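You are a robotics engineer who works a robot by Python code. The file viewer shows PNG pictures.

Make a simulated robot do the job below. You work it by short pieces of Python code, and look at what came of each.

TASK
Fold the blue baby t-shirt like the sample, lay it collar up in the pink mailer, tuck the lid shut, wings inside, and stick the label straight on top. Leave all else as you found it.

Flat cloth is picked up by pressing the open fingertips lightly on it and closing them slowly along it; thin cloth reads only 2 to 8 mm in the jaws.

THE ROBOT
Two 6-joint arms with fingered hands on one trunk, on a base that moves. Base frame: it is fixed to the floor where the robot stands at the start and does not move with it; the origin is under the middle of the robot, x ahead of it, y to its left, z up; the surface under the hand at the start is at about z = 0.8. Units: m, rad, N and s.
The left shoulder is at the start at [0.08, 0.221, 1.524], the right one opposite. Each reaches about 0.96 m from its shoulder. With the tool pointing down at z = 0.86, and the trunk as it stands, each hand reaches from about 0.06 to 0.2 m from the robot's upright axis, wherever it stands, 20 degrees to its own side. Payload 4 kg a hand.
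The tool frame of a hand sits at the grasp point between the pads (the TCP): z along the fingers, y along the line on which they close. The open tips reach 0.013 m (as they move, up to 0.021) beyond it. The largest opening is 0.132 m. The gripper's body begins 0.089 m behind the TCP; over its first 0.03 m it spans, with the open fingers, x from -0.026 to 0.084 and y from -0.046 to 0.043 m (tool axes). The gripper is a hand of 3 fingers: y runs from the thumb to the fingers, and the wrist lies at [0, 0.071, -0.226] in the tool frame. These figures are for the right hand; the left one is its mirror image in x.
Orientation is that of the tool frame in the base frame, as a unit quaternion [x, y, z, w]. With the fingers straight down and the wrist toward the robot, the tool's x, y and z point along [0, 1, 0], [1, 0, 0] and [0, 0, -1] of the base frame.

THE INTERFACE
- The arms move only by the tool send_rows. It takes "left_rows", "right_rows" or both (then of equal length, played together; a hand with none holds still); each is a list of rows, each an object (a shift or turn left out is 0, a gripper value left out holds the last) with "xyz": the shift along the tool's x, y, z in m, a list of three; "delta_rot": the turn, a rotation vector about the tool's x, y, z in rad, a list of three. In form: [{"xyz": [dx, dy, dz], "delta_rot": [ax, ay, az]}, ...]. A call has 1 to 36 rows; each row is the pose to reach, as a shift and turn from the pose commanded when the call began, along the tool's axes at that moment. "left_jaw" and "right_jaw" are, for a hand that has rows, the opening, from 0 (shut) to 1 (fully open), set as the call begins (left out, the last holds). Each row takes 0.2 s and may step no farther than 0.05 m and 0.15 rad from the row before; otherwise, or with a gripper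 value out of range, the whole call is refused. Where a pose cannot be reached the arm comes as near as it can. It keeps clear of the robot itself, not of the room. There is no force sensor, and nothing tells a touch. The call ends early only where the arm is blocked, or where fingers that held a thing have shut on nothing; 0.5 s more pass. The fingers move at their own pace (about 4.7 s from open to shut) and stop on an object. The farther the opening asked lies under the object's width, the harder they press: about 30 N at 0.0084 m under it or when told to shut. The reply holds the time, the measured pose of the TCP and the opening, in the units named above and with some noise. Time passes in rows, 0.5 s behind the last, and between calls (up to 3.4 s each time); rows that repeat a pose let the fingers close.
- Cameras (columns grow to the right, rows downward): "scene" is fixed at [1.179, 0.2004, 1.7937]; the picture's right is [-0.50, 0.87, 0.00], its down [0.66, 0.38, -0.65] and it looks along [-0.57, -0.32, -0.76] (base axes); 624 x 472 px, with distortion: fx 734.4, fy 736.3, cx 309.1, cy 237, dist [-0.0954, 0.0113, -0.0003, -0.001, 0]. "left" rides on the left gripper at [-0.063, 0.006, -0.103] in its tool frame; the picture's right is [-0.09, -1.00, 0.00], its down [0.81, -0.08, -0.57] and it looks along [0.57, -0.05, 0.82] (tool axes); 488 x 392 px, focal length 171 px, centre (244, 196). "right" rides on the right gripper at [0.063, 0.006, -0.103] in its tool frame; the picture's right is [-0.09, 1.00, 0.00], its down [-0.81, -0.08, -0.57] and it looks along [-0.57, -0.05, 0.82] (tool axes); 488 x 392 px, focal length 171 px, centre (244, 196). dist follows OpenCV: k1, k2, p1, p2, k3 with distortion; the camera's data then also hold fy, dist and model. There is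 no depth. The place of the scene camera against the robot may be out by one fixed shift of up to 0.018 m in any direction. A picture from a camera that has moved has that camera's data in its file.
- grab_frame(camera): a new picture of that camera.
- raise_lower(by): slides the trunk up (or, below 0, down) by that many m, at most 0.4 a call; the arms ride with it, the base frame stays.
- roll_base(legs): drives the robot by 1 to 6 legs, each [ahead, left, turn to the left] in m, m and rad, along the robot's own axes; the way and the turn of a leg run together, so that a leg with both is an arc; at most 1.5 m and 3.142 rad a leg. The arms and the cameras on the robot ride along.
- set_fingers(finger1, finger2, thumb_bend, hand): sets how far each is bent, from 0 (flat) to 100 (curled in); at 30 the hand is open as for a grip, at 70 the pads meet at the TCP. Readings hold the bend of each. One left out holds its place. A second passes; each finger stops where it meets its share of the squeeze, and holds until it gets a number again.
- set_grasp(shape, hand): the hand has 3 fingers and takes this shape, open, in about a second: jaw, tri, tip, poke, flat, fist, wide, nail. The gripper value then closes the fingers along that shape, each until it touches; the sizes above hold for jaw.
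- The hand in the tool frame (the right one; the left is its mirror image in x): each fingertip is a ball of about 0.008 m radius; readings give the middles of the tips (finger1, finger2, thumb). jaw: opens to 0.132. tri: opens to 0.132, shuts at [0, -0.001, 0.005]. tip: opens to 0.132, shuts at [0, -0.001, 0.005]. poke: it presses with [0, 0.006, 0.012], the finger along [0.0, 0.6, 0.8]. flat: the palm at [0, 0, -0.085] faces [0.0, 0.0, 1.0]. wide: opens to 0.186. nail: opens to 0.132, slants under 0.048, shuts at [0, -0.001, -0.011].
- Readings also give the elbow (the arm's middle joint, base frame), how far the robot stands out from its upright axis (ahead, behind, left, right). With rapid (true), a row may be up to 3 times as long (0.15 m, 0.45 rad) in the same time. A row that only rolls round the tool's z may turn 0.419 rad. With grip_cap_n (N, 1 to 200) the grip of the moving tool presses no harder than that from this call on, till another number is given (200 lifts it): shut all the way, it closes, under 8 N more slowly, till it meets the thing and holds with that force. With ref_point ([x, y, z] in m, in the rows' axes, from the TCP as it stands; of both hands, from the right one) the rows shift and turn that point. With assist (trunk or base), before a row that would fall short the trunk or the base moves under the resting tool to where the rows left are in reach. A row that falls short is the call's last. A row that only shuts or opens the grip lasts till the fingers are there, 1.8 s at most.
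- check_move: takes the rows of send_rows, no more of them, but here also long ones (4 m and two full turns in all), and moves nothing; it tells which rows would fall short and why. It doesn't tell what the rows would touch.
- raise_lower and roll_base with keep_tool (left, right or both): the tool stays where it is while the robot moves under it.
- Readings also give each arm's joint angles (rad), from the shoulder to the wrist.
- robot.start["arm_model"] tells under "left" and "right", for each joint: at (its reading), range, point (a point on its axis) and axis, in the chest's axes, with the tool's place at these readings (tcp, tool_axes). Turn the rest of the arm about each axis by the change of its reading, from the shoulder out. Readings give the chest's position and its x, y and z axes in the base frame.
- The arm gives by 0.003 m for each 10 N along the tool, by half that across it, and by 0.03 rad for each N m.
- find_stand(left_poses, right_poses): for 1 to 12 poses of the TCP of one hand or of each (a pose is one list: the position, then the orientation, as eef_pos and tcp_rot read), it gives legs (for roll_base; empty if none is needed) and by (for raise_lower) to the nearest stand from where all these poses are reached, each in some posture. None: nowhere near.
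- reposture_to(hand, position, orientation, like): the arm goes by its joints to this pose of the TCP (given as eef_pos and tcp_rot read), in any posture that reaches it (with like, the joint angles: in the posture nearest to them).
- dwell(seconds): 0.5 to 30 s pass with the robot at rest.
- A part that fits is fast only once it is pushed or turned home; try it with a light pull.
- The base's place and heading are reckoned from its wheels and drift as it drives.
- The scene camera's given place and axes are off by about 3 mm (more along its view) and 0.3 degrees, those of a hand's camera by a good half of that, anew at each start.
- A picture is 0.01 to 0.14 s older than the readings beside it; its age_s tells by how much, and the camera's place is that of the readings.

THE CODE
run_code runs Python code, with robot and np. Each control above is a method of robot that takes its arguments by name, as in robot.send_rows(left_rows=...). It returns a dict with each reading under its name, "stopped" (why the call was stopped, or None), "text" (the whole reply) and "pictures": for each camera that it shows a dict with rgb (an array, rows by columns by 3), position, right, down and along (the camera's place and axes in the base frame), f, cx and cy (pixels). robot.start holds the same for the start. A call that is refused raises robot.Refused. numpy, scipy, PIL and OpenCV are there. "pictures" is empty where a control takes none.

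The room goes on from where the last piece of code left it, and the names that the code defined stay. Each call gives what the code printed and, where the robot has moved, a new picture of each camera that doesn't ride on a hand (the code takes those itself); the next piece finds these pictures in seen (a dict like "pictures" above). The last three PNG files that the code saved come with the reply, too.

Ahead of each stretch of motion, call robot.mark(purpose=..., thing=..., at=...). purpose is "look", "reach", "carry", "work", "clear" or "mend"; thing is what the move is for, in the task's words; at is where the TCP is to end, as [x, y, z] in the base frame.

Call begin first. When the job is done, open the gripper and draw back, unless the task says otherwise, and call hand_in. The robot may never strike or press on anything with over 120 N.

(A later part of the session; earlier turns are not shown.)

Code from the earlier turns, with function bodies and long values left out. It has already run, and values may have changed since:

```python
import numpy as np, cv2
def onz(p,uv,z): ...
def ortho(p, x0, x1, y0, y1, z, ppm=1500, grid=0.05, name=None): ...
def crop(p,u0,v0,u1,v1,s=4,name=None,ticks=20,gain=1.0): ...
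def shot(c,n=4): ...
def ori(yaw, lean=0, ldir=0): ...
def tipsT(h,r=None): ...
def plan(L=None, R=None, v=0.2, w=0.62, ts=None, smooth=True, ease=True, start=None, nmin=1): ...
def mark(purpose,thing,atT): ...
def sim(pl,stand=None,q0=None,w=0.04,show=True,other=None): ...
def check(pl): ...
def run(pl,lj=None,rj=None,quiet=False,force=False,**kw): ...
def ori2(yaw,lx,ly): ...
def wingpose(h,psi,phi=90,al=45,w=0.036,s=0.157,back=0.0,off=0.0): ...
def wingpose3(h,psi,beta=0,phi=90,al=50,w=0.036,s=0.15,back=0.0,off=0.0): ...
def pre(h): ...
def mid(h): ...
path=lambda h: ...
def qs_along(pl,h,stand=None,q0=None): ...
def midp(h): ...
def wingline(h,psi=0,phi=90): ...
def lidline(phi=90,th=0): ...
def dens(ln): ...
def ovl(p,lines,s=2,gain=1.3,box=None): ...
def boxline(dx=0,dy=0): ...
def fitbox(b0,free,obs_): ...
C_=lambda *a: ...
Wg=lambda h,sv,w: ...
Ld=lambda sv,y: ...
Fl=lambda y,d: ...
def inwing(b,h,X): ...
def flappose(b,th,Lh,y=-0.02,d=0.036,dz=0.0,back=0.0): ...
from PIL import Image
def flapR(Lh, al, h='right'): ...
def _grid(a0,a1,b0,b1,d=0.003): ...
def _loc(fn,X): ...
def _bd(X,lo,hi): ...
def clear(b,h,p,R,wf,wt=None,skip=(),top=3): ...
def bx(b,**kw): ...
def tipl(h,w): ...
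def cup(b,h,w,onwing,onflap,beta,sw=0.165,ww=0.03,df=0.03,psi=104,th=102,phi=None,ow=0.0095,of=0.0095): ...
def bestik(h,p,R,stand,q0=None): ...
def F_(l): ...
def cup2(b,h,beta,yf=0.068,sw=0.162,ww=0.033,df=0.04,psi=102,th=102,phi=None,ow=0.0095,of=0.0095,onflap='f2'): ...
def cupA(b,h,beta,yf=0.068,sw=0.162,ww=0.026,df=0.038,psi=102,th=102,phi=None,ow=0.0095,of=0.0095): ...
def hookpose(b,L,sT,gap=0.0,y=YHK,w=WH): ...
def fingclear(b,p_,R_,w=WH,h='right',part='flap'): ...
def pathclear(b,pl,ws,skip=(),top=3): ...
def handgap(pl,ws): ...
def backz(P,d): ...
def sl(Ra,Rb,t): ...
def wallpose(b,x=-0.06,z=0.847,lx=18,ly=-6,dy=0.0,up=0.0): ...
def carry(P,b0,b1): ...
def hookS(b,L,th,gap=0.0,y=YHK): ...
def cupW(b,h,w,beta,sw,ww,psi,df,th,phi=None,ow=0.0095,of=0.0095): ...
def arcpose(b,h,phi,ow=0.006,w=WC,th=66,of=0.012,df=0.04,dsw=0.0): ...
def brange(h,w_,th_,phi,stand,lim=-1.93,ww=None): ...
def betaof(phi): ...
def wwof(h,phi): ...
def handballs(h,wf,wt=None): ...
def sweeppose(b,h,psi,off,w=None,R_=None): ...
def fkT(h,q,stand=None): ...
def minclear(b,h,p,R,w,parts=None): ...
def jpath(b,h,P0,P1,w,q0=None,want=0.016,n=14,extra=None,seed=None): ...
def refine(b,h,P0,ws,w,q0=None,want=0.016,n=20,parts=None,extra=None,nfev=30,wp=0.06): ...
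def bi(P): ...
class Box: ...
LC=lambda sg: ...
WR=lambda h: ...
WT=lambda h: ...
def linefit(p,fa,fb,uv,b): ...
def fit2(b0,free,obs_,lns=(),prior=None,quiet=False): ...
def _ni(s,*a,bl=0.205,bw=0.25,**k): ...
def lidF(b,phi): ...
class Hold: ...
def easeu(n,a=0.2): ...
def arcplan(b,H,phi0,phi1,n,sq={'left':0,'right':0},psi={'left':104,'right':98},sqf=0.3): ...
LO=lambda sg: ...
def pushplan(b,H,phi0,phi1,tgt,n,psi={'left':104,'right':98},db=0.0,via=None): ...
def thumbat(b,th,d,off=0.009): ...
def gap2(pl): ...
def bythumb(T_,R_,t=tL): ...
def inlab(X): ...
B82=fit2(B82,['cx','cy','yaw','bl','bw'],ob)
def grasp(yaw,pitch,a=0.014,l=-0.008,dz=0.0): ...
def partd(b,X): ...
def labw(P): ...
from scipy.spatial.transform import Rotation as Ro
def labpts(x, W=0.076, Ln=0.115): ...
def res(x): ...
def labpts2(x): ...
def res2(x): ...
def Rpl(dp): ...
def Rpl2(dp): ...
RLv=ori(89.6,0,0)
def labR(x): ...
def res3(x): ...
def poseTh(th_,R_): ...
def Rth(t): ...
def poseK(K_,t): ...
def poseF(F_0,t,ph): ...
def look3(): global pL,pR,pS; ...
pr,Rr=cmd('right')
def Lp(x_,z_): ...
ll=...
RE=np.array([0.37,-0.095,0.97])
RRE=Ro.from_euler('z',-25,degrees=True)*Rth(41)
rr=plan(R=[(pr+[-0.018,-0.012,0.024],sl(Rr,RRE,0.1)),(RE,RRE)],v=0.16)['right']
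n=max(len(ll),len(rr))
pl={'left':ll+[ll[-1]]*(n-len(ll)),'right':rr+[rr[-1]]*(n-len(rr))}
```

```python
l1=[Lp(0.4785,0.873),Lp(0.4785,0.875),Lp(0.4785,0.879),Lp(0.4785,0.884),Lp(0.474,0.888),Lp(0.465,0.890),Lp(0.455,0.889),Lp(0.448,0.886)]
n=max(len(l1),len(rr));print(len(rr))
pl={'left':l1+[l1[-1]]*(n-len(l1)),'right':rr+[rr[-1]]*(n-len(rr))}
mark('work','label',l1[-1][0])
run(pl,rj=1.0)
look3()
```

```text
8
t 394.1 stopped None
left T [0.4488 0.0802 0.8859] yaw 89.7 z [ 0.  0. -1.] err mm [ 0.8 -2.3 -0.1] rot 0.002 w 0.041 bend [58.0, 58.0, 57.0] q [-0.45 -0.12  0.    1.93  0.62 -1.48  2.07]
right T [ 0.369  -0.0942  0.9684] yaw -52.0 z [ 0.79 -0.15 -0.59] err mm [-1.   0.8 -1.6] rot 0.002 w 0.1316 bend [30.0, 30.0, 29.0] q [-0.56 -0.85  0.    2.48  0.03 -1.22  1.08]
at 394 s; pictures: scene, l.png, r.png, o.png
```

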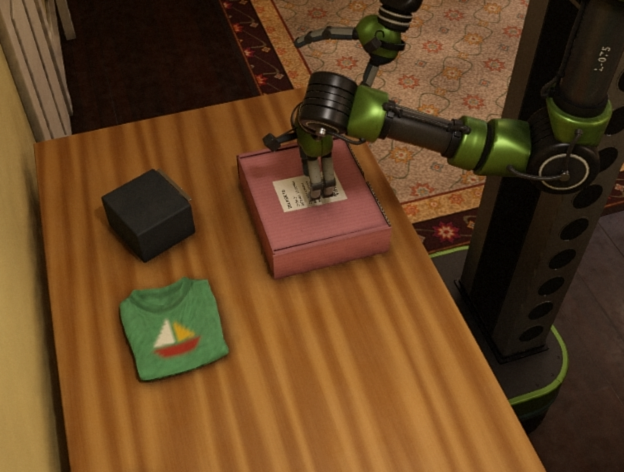

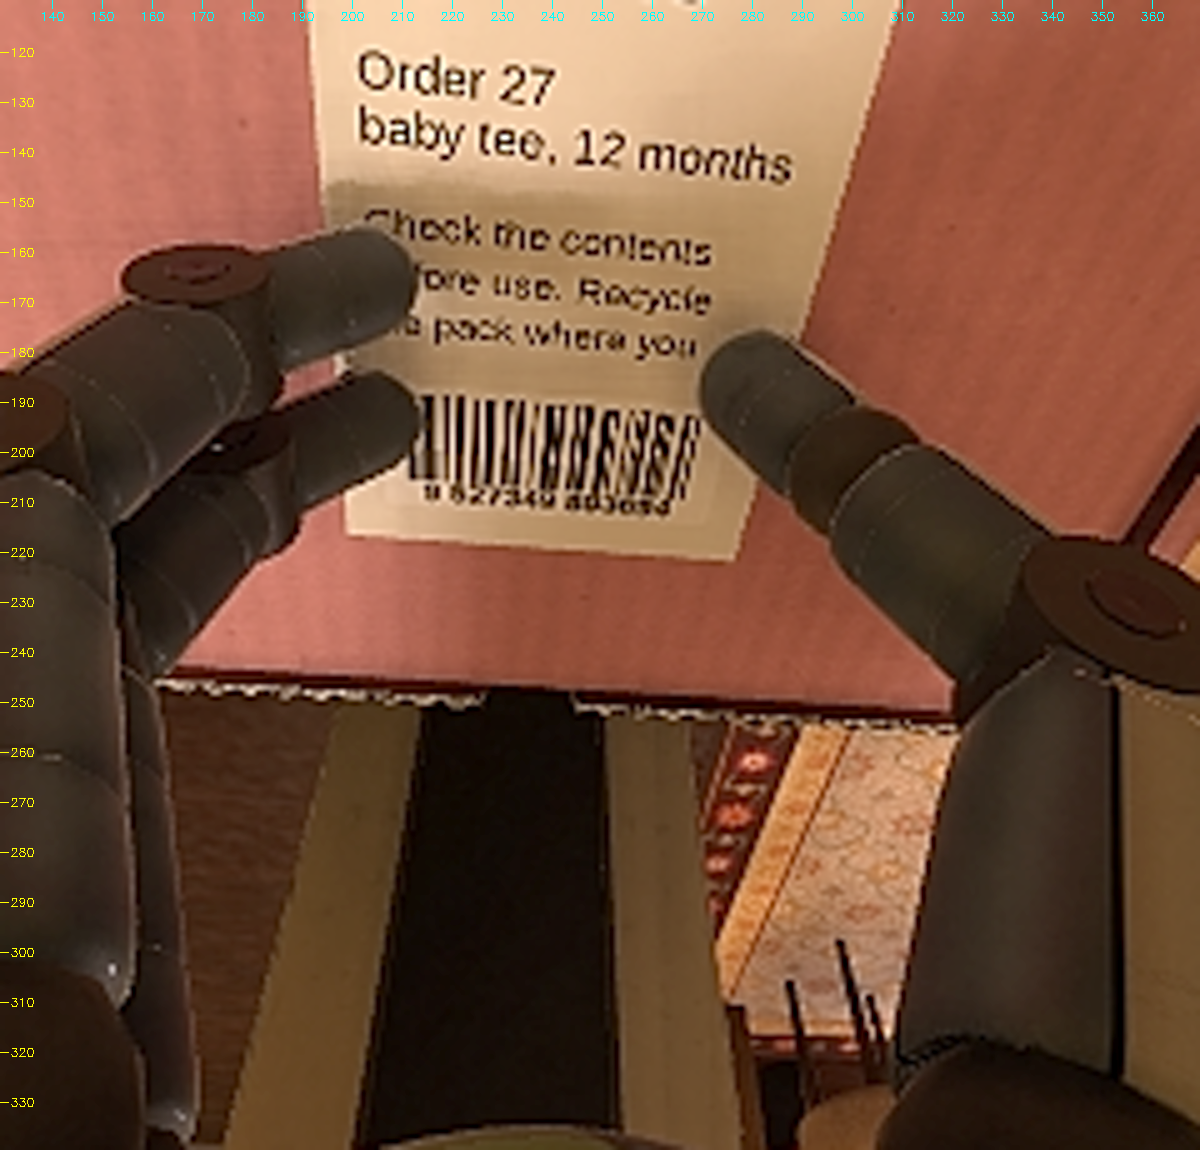

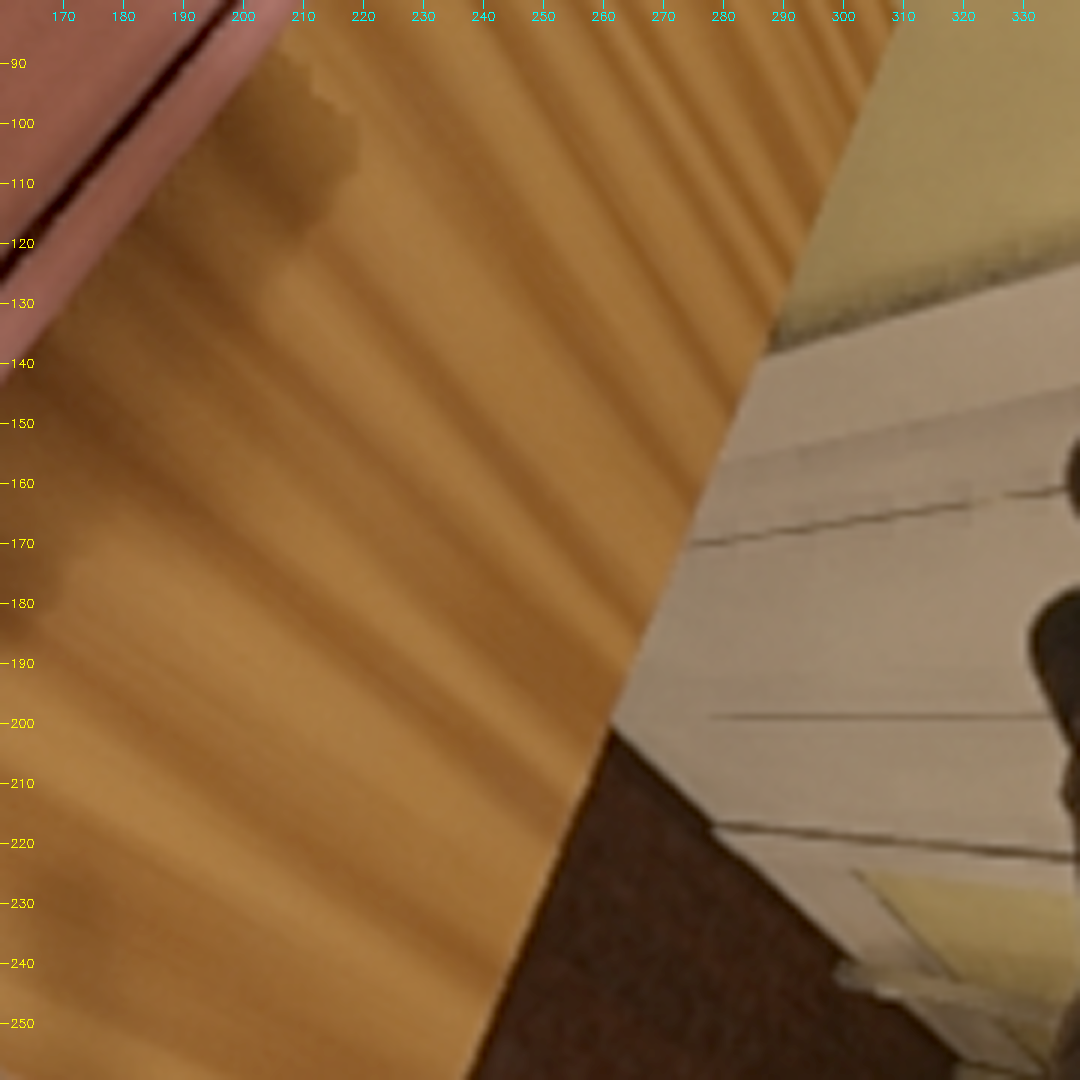

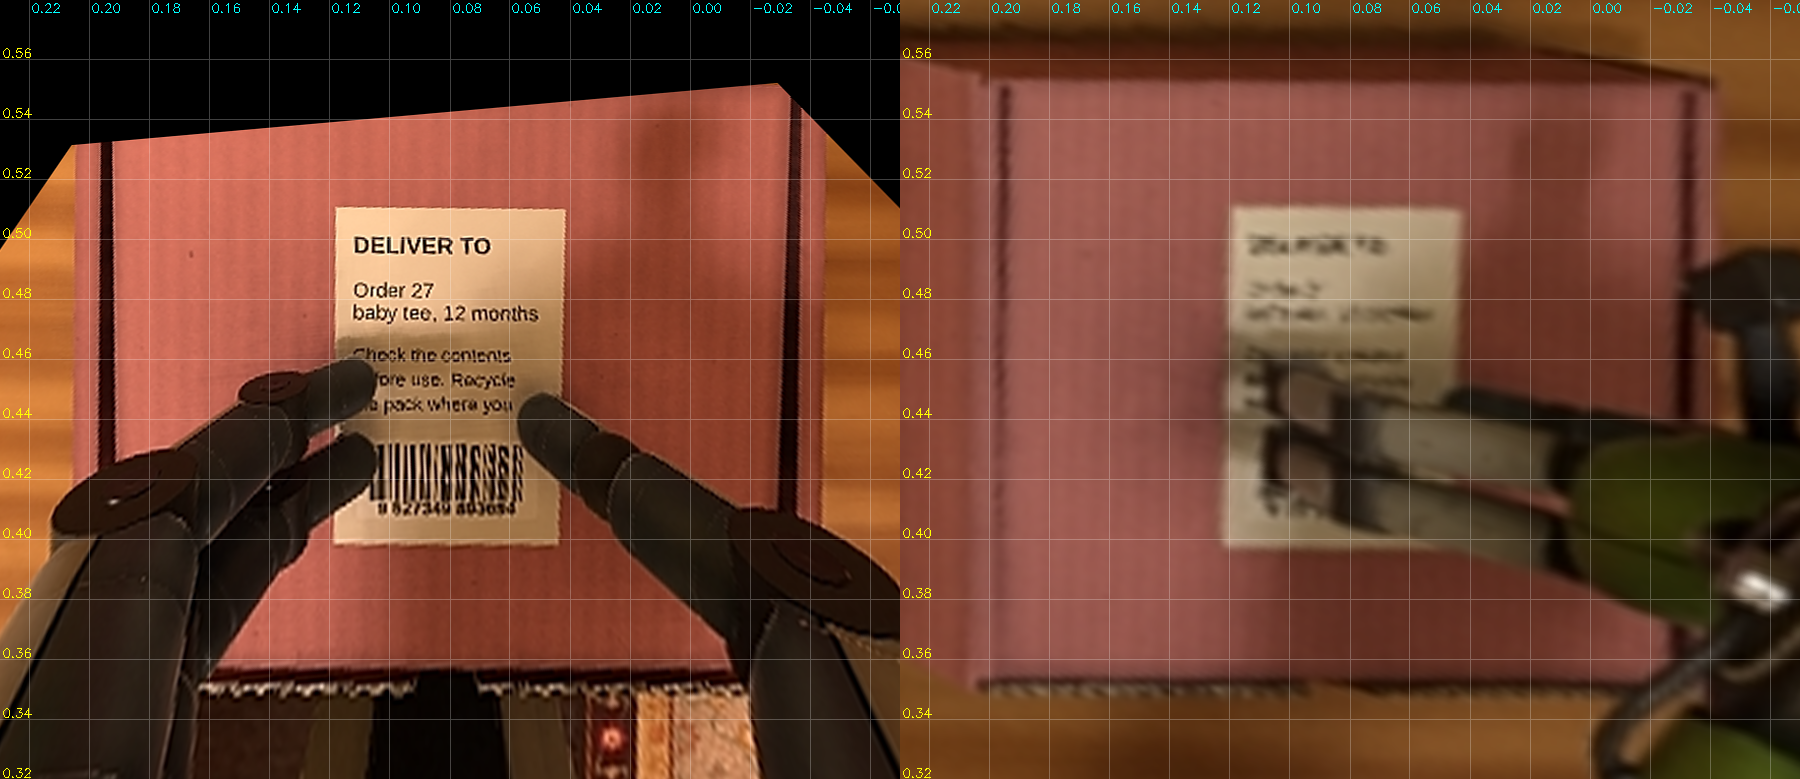

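```python
l2=[Lp(0.449,0.880),Lp(0.449,0.8745),Lp(0.449,0.874),Lp(0.449,0.874),
    Lp(0.449,0.880),Lp(0.448,0.886),Lp(0.438,0.889),Lp(0.423,0.889),Lp(0.416,0.885),Lp(0.416,0.879),Lp(0.416,0.874),Lp(0.416,0.8735),Lp(0.416,0.8735)]
pl={'left':l2}
mark('work','label',l2[-1][0])
run(pl)
pS=shot('scene');pL=shot('left');pR=shot('right')
crop(pL,0,0,488,392,3,'l.png',ticks=20,gain=1.2)
a_=ortho(pL,0.32,0.58,-0.07,0.23,0.865,ppm=3000,grid=0.02);b_=ortho(pS,0.32,0.58,-0.07,0.23,0.865,ppm=3000,grid=0.02)
Image.fromarray(np.hstack([a_,b_])).save('o.png')
crop(pR,0,0,488,392,3,'r.png',ticks=20,gain=1.2)
```

```text
t 397.4 stopped None
left T [0.4164 0.0799 0.8774] yaw 89.9 z [ 0.  0. -1.] err mm [ 0.4 -2.6  3.9] rot 0.006 w 0.043 bend [58.0, 58.0, 57.0] q [-0.5  -0.2   0.    1.98  0.6  -1.42  2.09]
right T [ 0.3683 -0.0942  0.9684] yaw -52.0 z [ 0.79 -0.15 -0.59] err mm [-1.7  0.8 -1.6] rot 0.002 w 0.1316 bend [30.0, 30.0, 29.0] q [-0.56 -0.85  0.    2.48  0.03 -1.22  1.07]
at 397 s; pictures: scene, l.png, o.png, r.png
```

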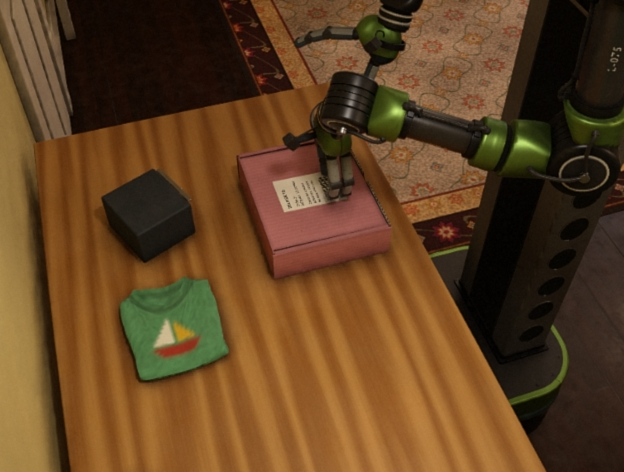

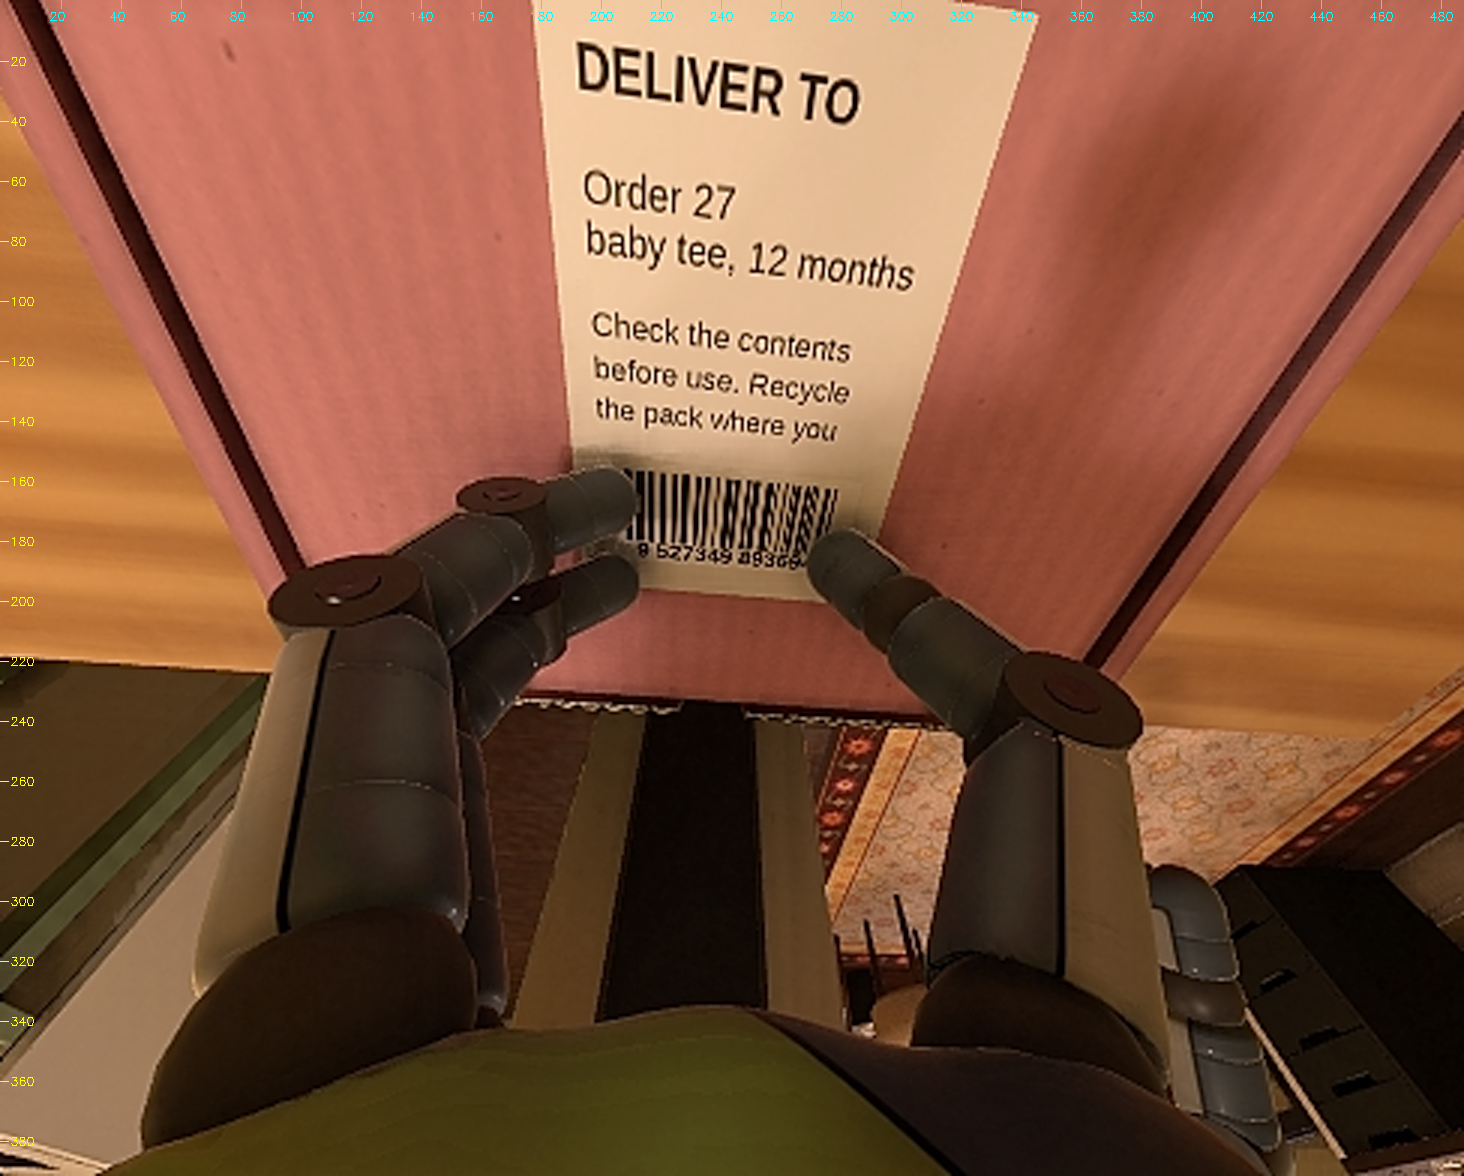

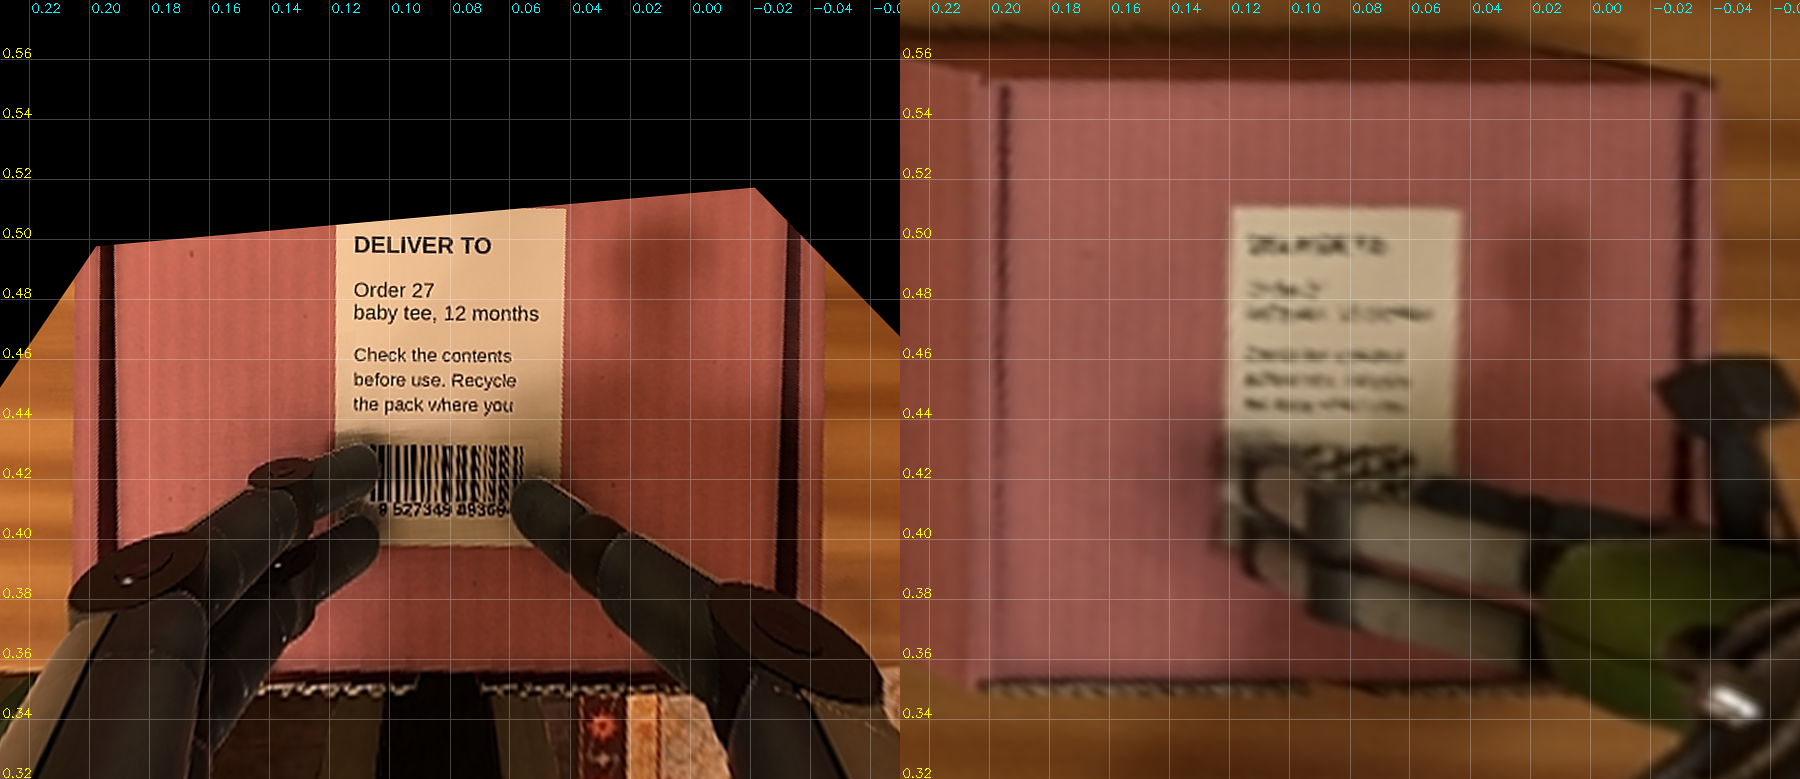

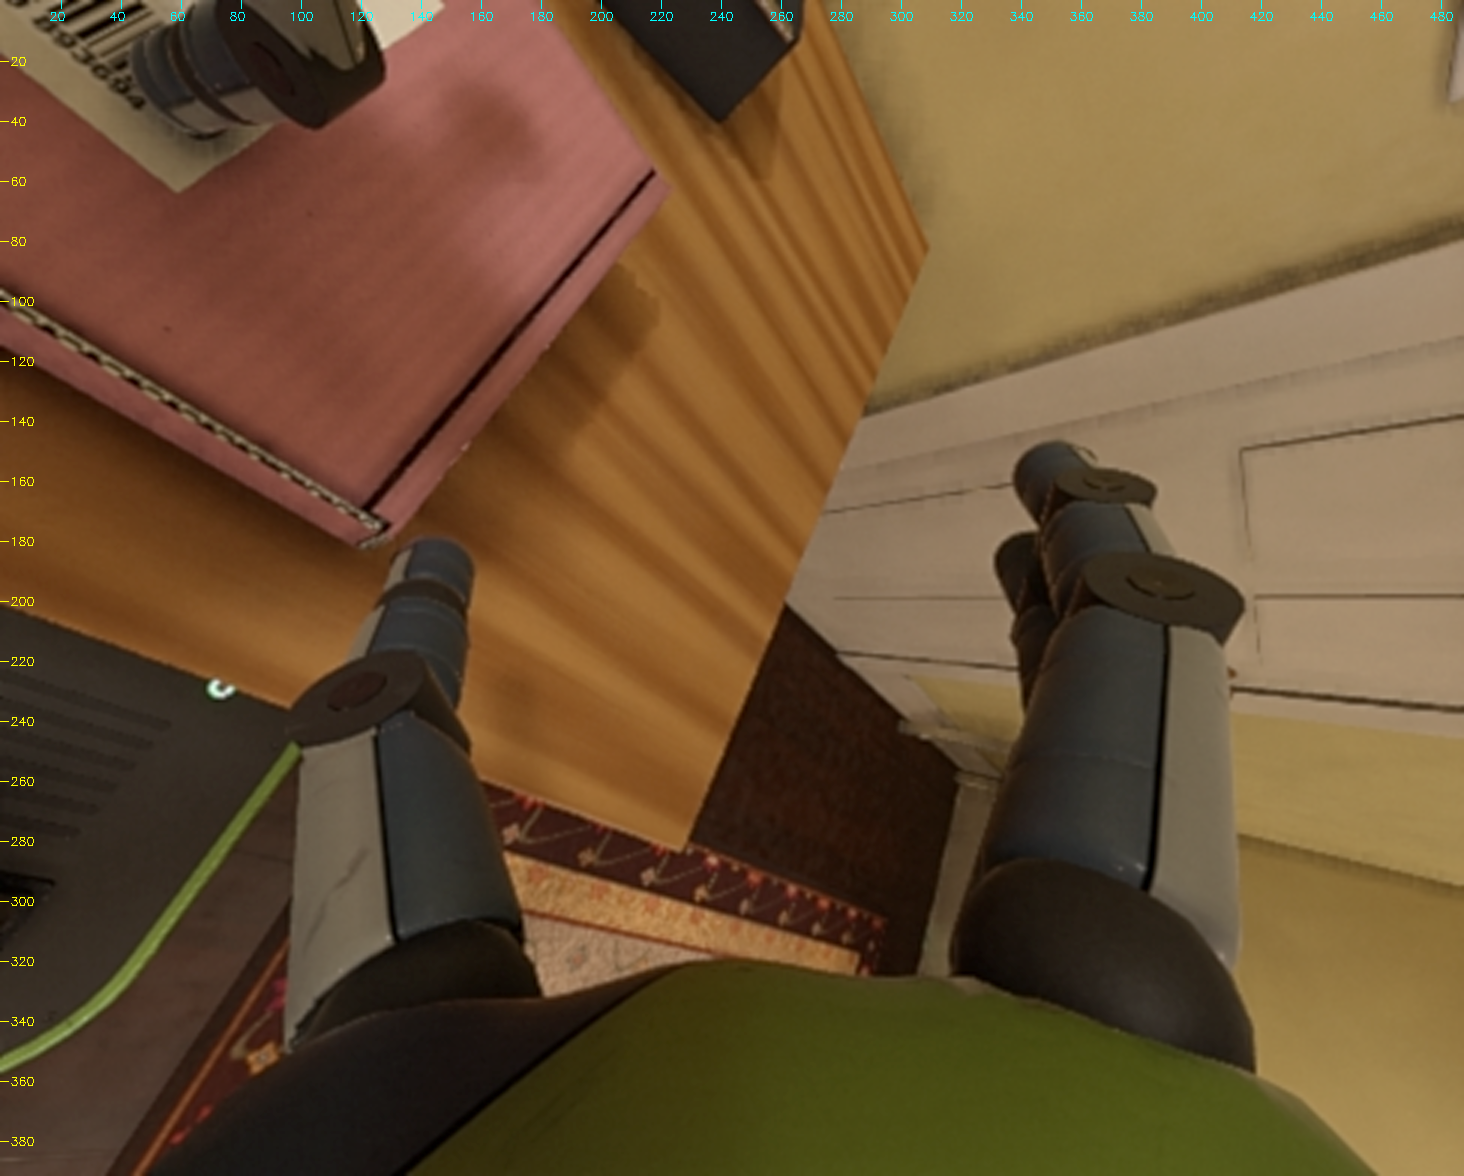

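```python
LE=np.array([0.42,0.28,0.99]);RLE=ori2(85,14,-14)
rest=plan(L=[(np.array([0.417,0.10,0.925]),RLv),(np.array([0.42,0.19,0.972]),sl(RLv,RLE,0.5)),(LE,RLE)],v=0.17,start={'left':Lp(0.416,0.888)})['left']
pl={'left':[Lp(0.416,0.888)]+rest}
for a_ in pl['left']: print(np.round(a_[0],3))
sim(pl,w=0.1);ok=check(pl);print(ok)
pathclear(B82,{'left':pl['left'][1:]},{'left':0.132})
```

```text
[0.416 0.082 0.888]
[0.416 0.088 0.904]
[0.417 0.107 0.932]
[0.419 0.134 0.95 ]
[0.42  0.165 0.964]
[0.42  0.197 0.974]
[0.42  0.23  0.982]
[0.42  0.263 0.988]
[0.42 0.28 0.99]
rows 9 {'left-box': (0.009, (0, 'f1d'))}
  left ikerr 0.0149 min [-0.48 -0.31  1.99  0.61 -2.01  1.47] max [ 0.43 -0.19  2.32  1.07 -1.46  2.11] end [ 0.43 -0.29  2.3   1.07 -2.01  1.47] maxstep 0.17
left hand would fall short: row 9 (row 9: joint 5 at its end (1 is at the shoulder); short by 0.01 m and 0.017 rad; the last pose is in reach with the trunk moved by 0.05 m; with assist the robot looks for a place from which the rows are in reach)
left 
False
left [('thtip-lid', (24.7, 0)), ('f1tip-lid', (24.7, 0)), ('f2tip-lid', (24.7, 0))]
at 397 s; pictures: scene
```

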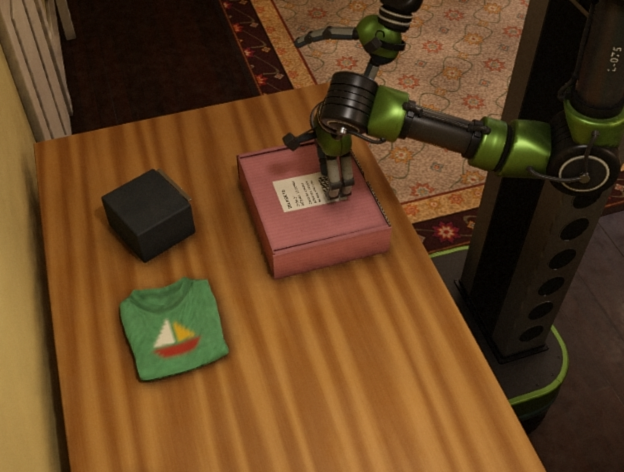

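```python
LE=np.array([0.42,0.265,0.985]);RLE=ori2(88,16,-26)
rest=plan(L=[(np.array([0.417,0.10,0.925]),sl(RLv,RLE,0.12)),(np.array([0.42,0.18,0.968]),sl(RLv,RLE,0.55)),(LE,RLE)],v=0.17,start={'left':Lp(0.416,0.888)})['left']
pl={'left':[Lp(0.416,0.888)]+rest}
sim(pl,w=0.1);ok=check(pl);print(ok)
pathclear(B82,{'left':pl['left'][1:]},{'left':0.132})
if ok:
    mark('clear','label',LE)
    run(pl,lj=1.0)
    pS=shot('scene');pL=shot('left');pR=shot('right')
    crop(pL,0,0,488,392,3,'l.png',ticks=20,gain=1.2)
    a_=ortho(pL,0.32,0.58,-0.07,0.23,0.865,ppm=3000,grid=0.02);b_=ortho(pS,0.32,0.58,-0.07,0.23,0.865,ppm=3000,grid=0.02)
    Image.fromarray(np.hstack([a_,b_])).save('o.png')
    crop(pS,80,80,440,400,4,'s.png',ticks=20,gain=1.2)
```

```text
rows 9 {'left-box': (0.009, (0, 'f1d'))}
  left ikerr 0.0055 min [-0.48 -0.35  1.99  0.61 -2.01  1.44] max [ 0.52 -0.19  2.27  1.27 -1.46  2.09] end [ 0.52 -0.31  2.2   1.27 -2.01  1.44] maxstep 0.19
True
left [('f2tip-lid', (22.1, 0)), ('f1tip-lid', (22.4, 0)), ('thtip-lid', (25.1, 0))]
t 399.9 stopped None
left T [0.4206 0.2609 0.9848] yaw 84.2 z [ 0.27 -0.43 -0.86] err mm [ 0.6 -4.1 -0.2] rot 0.008 w 0.132 bend [30.0, 30.0, 28.0] q [ 0.52 -0.33  0.    2.22  1.27 -2.01  1.43]
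right T [ 0.3686 -0.0942  0.9685] yaw -52.0 z [ 0.79 -0.15 -0.59] err mm [-1.4  0.8 -1.5] rot 0.002 w 0.1316 bend [30.0, 30.0, 29.0] q [-0.56 -0.85  0.    2.48  0.03 -1.22  1.07]
at 400 s; pictures: scene, l.png, o.png, s.png
```

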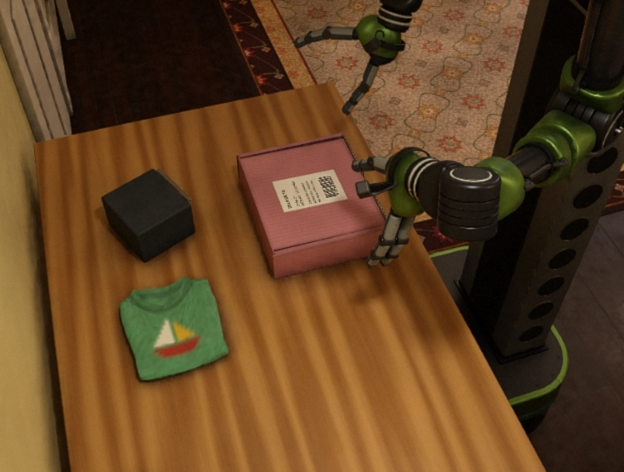

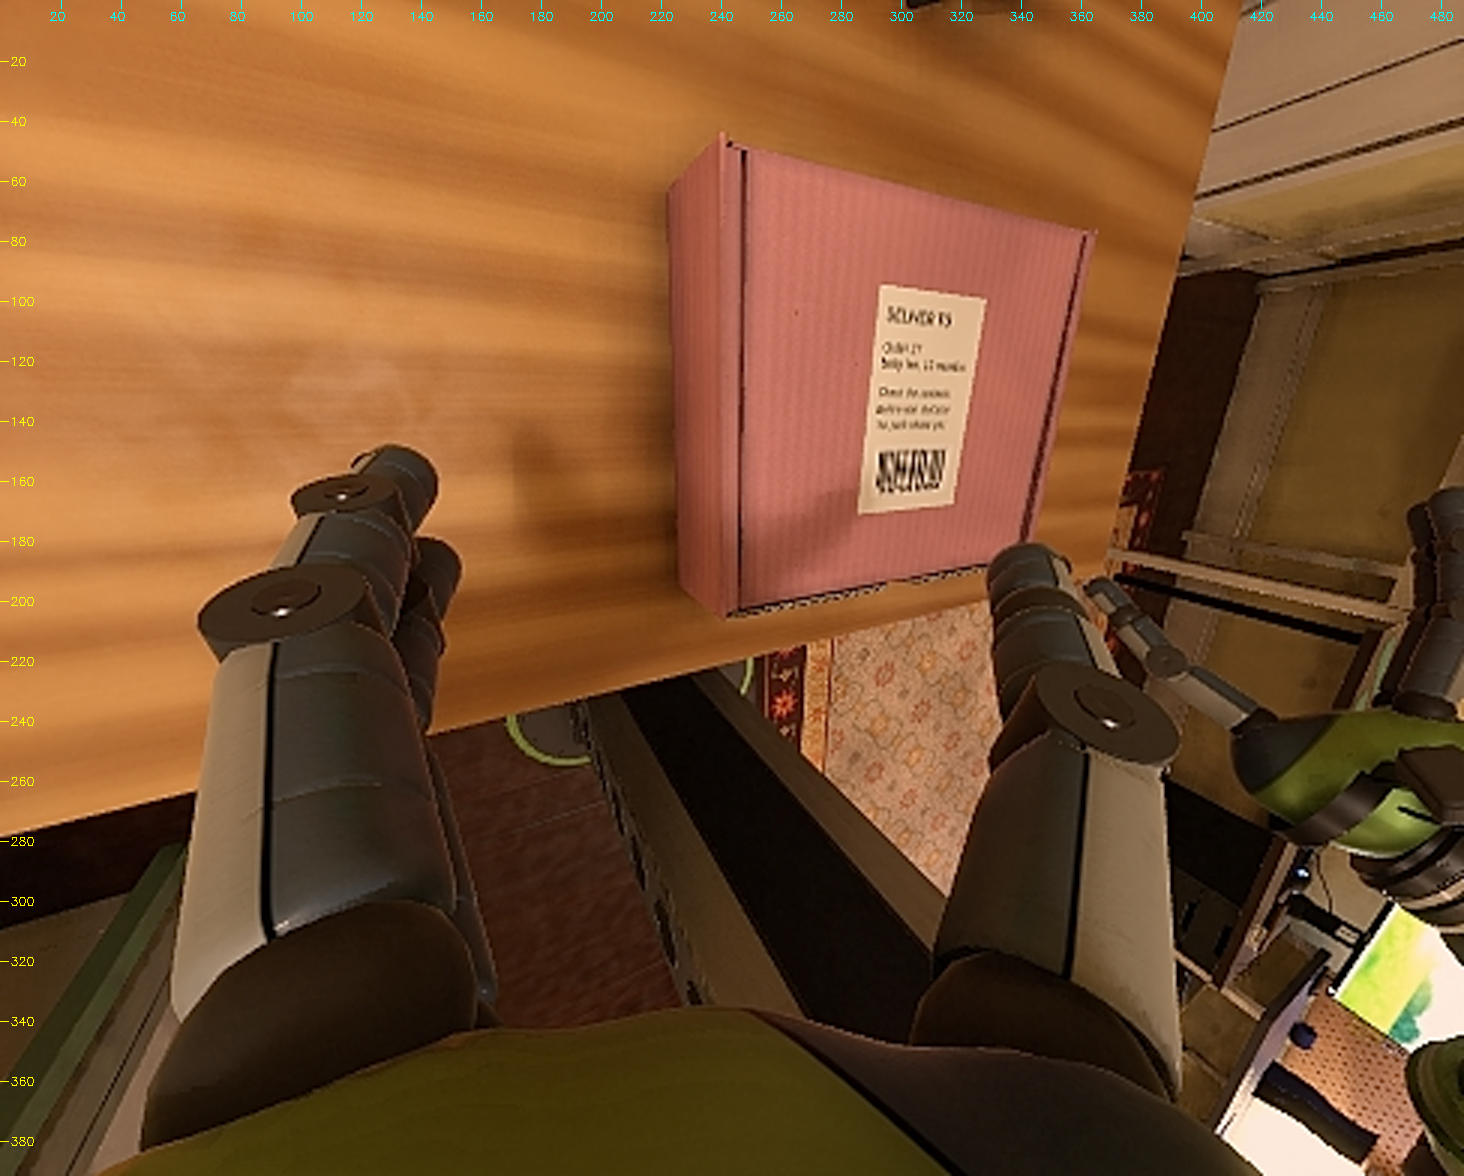

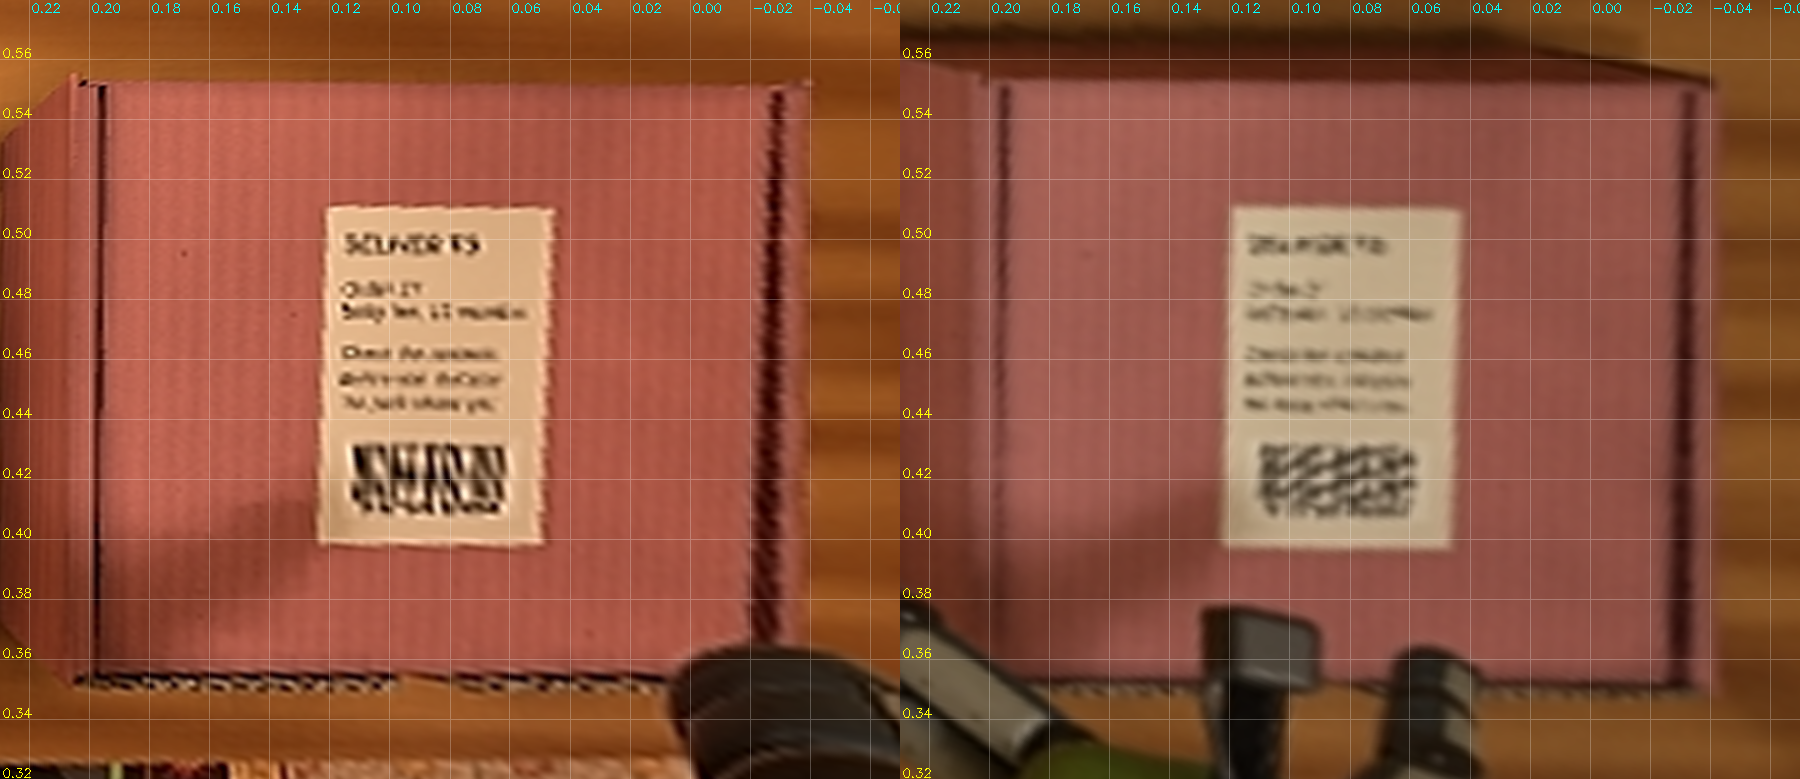

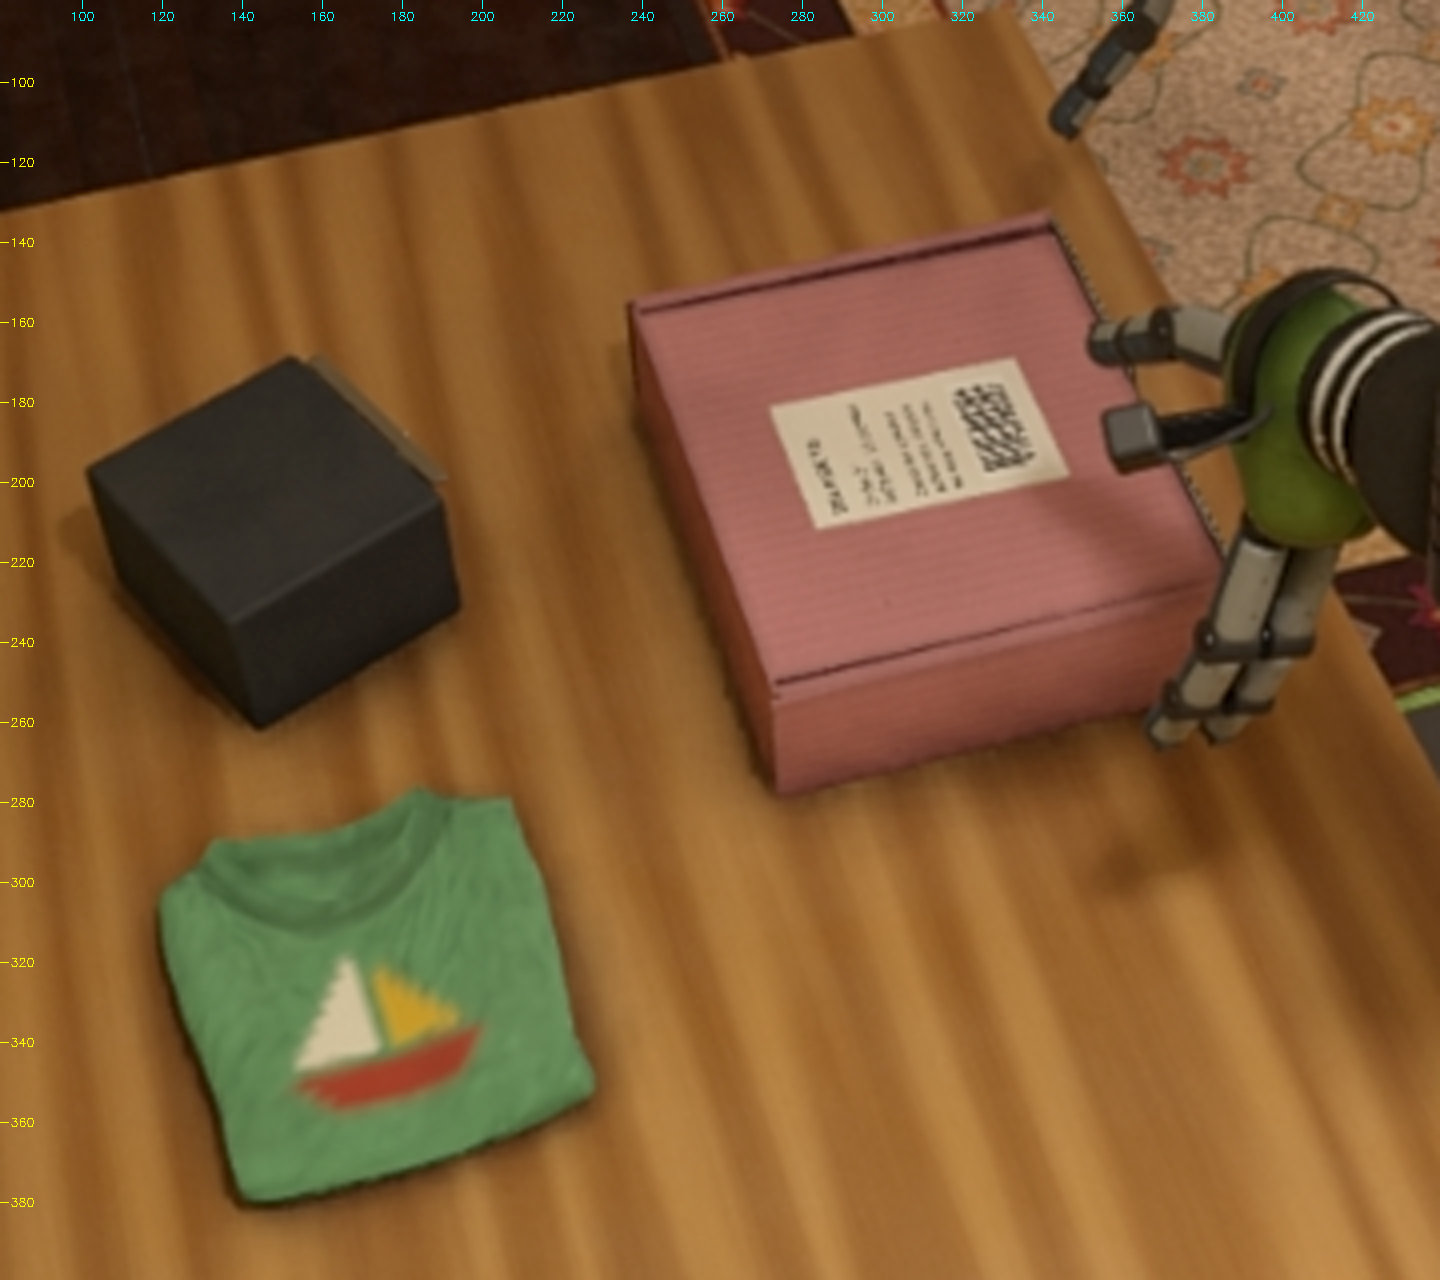

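```python
def ang(p,uv,z=0.865):
    P=onz(p,uv,z);d_=P[1]-P[0];return round(float((np.degrees(np.arctan2(d_[1],d_[0]))+45)%90-45),2)
print('label far/near',ang(pS,[(283,211.5),(271.5,180.5)]),ang(pS,[(346.5,197.8),(333,168.5)]))
print('label sides',ang(pS,[(283,211.5),(346.5,197.8)]),ang(pS,[(271.5,180.5),(333,168.5)]))
print('lid sides',ang(pS,[(273.5,249.8),(375,224.8)]),ang(pS,[(239,157.5),(342,135.8)]),'far',ang(pS,[(272,252),(237.5,156)]))
print(tipsT('right'),tipsT('left'))
s0=robot.start['pictures']['scene']['rgb']
Image.fromarray(np.hstack([cv2.resize(s0,None,fx=1.5,fy=1.5),cv2.resize(pS['rgb'],None,fx=1.5,fy=1.5)])).save('cmp.png')
```

```text
label far/near -1.37 -1.15
label sides -1.44 -2.33
lid sides -0.01 -0.53 far -0.61
[[ 0.40944652 -0.12660173  1.02324703]
 [ 0.39905295 -0.14522552  1.01380995]
 [ 0.34017372 -0.05420523  0.91250568]] [[0.44057238 0.32589324 0.9513517 ]
 [0.41744284 0.32298835 0.94489832]
 [0.41524292 0.19180441 1.01305788]]
at 400 s; pictures: cmp.png
```

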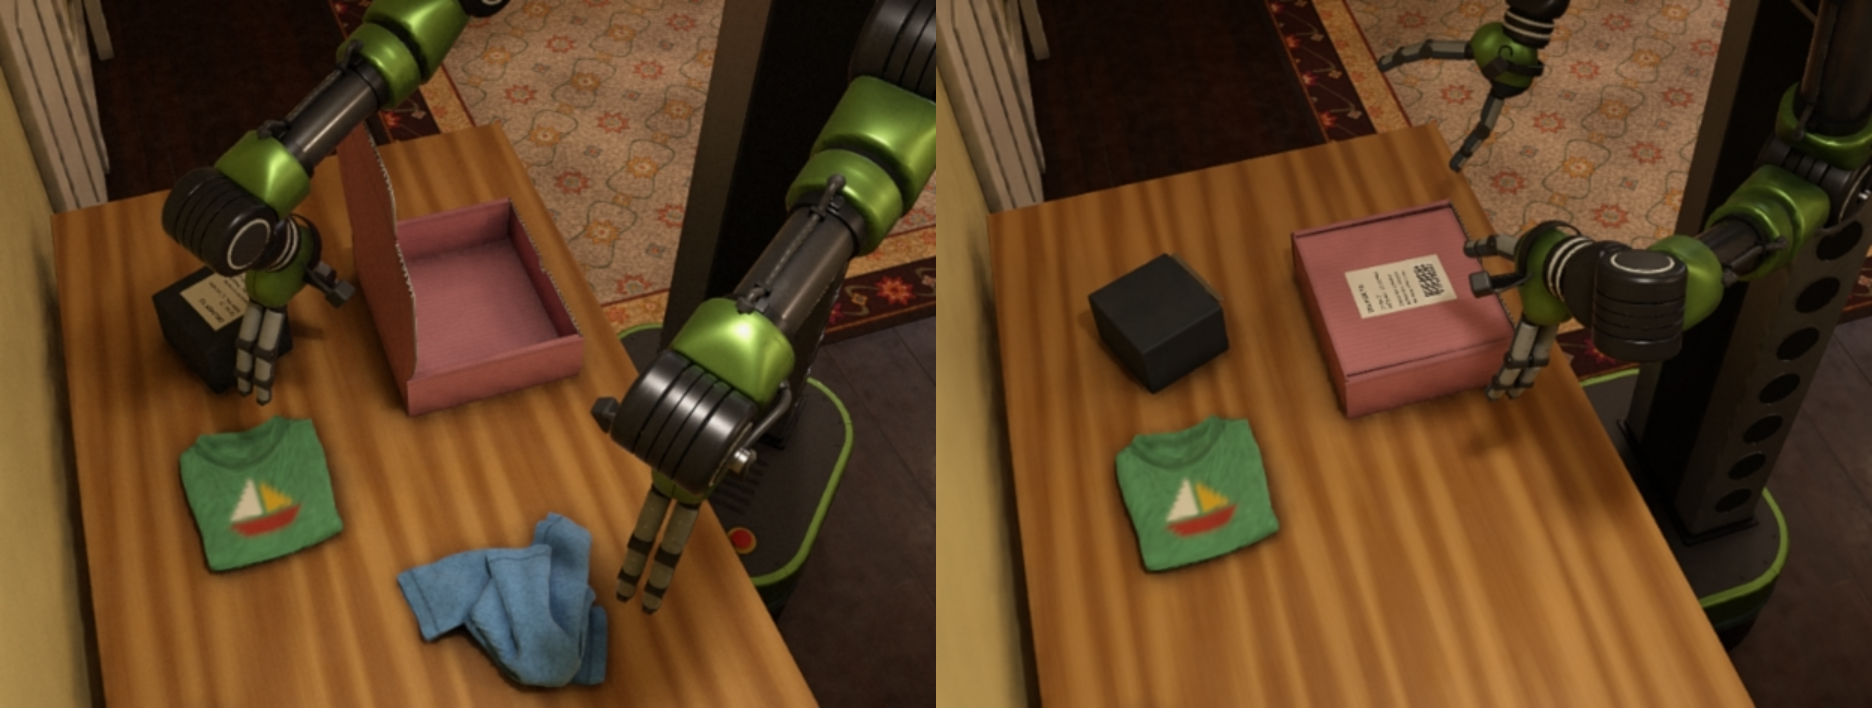

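Request:
hand_in()

```text
Handed in.
```

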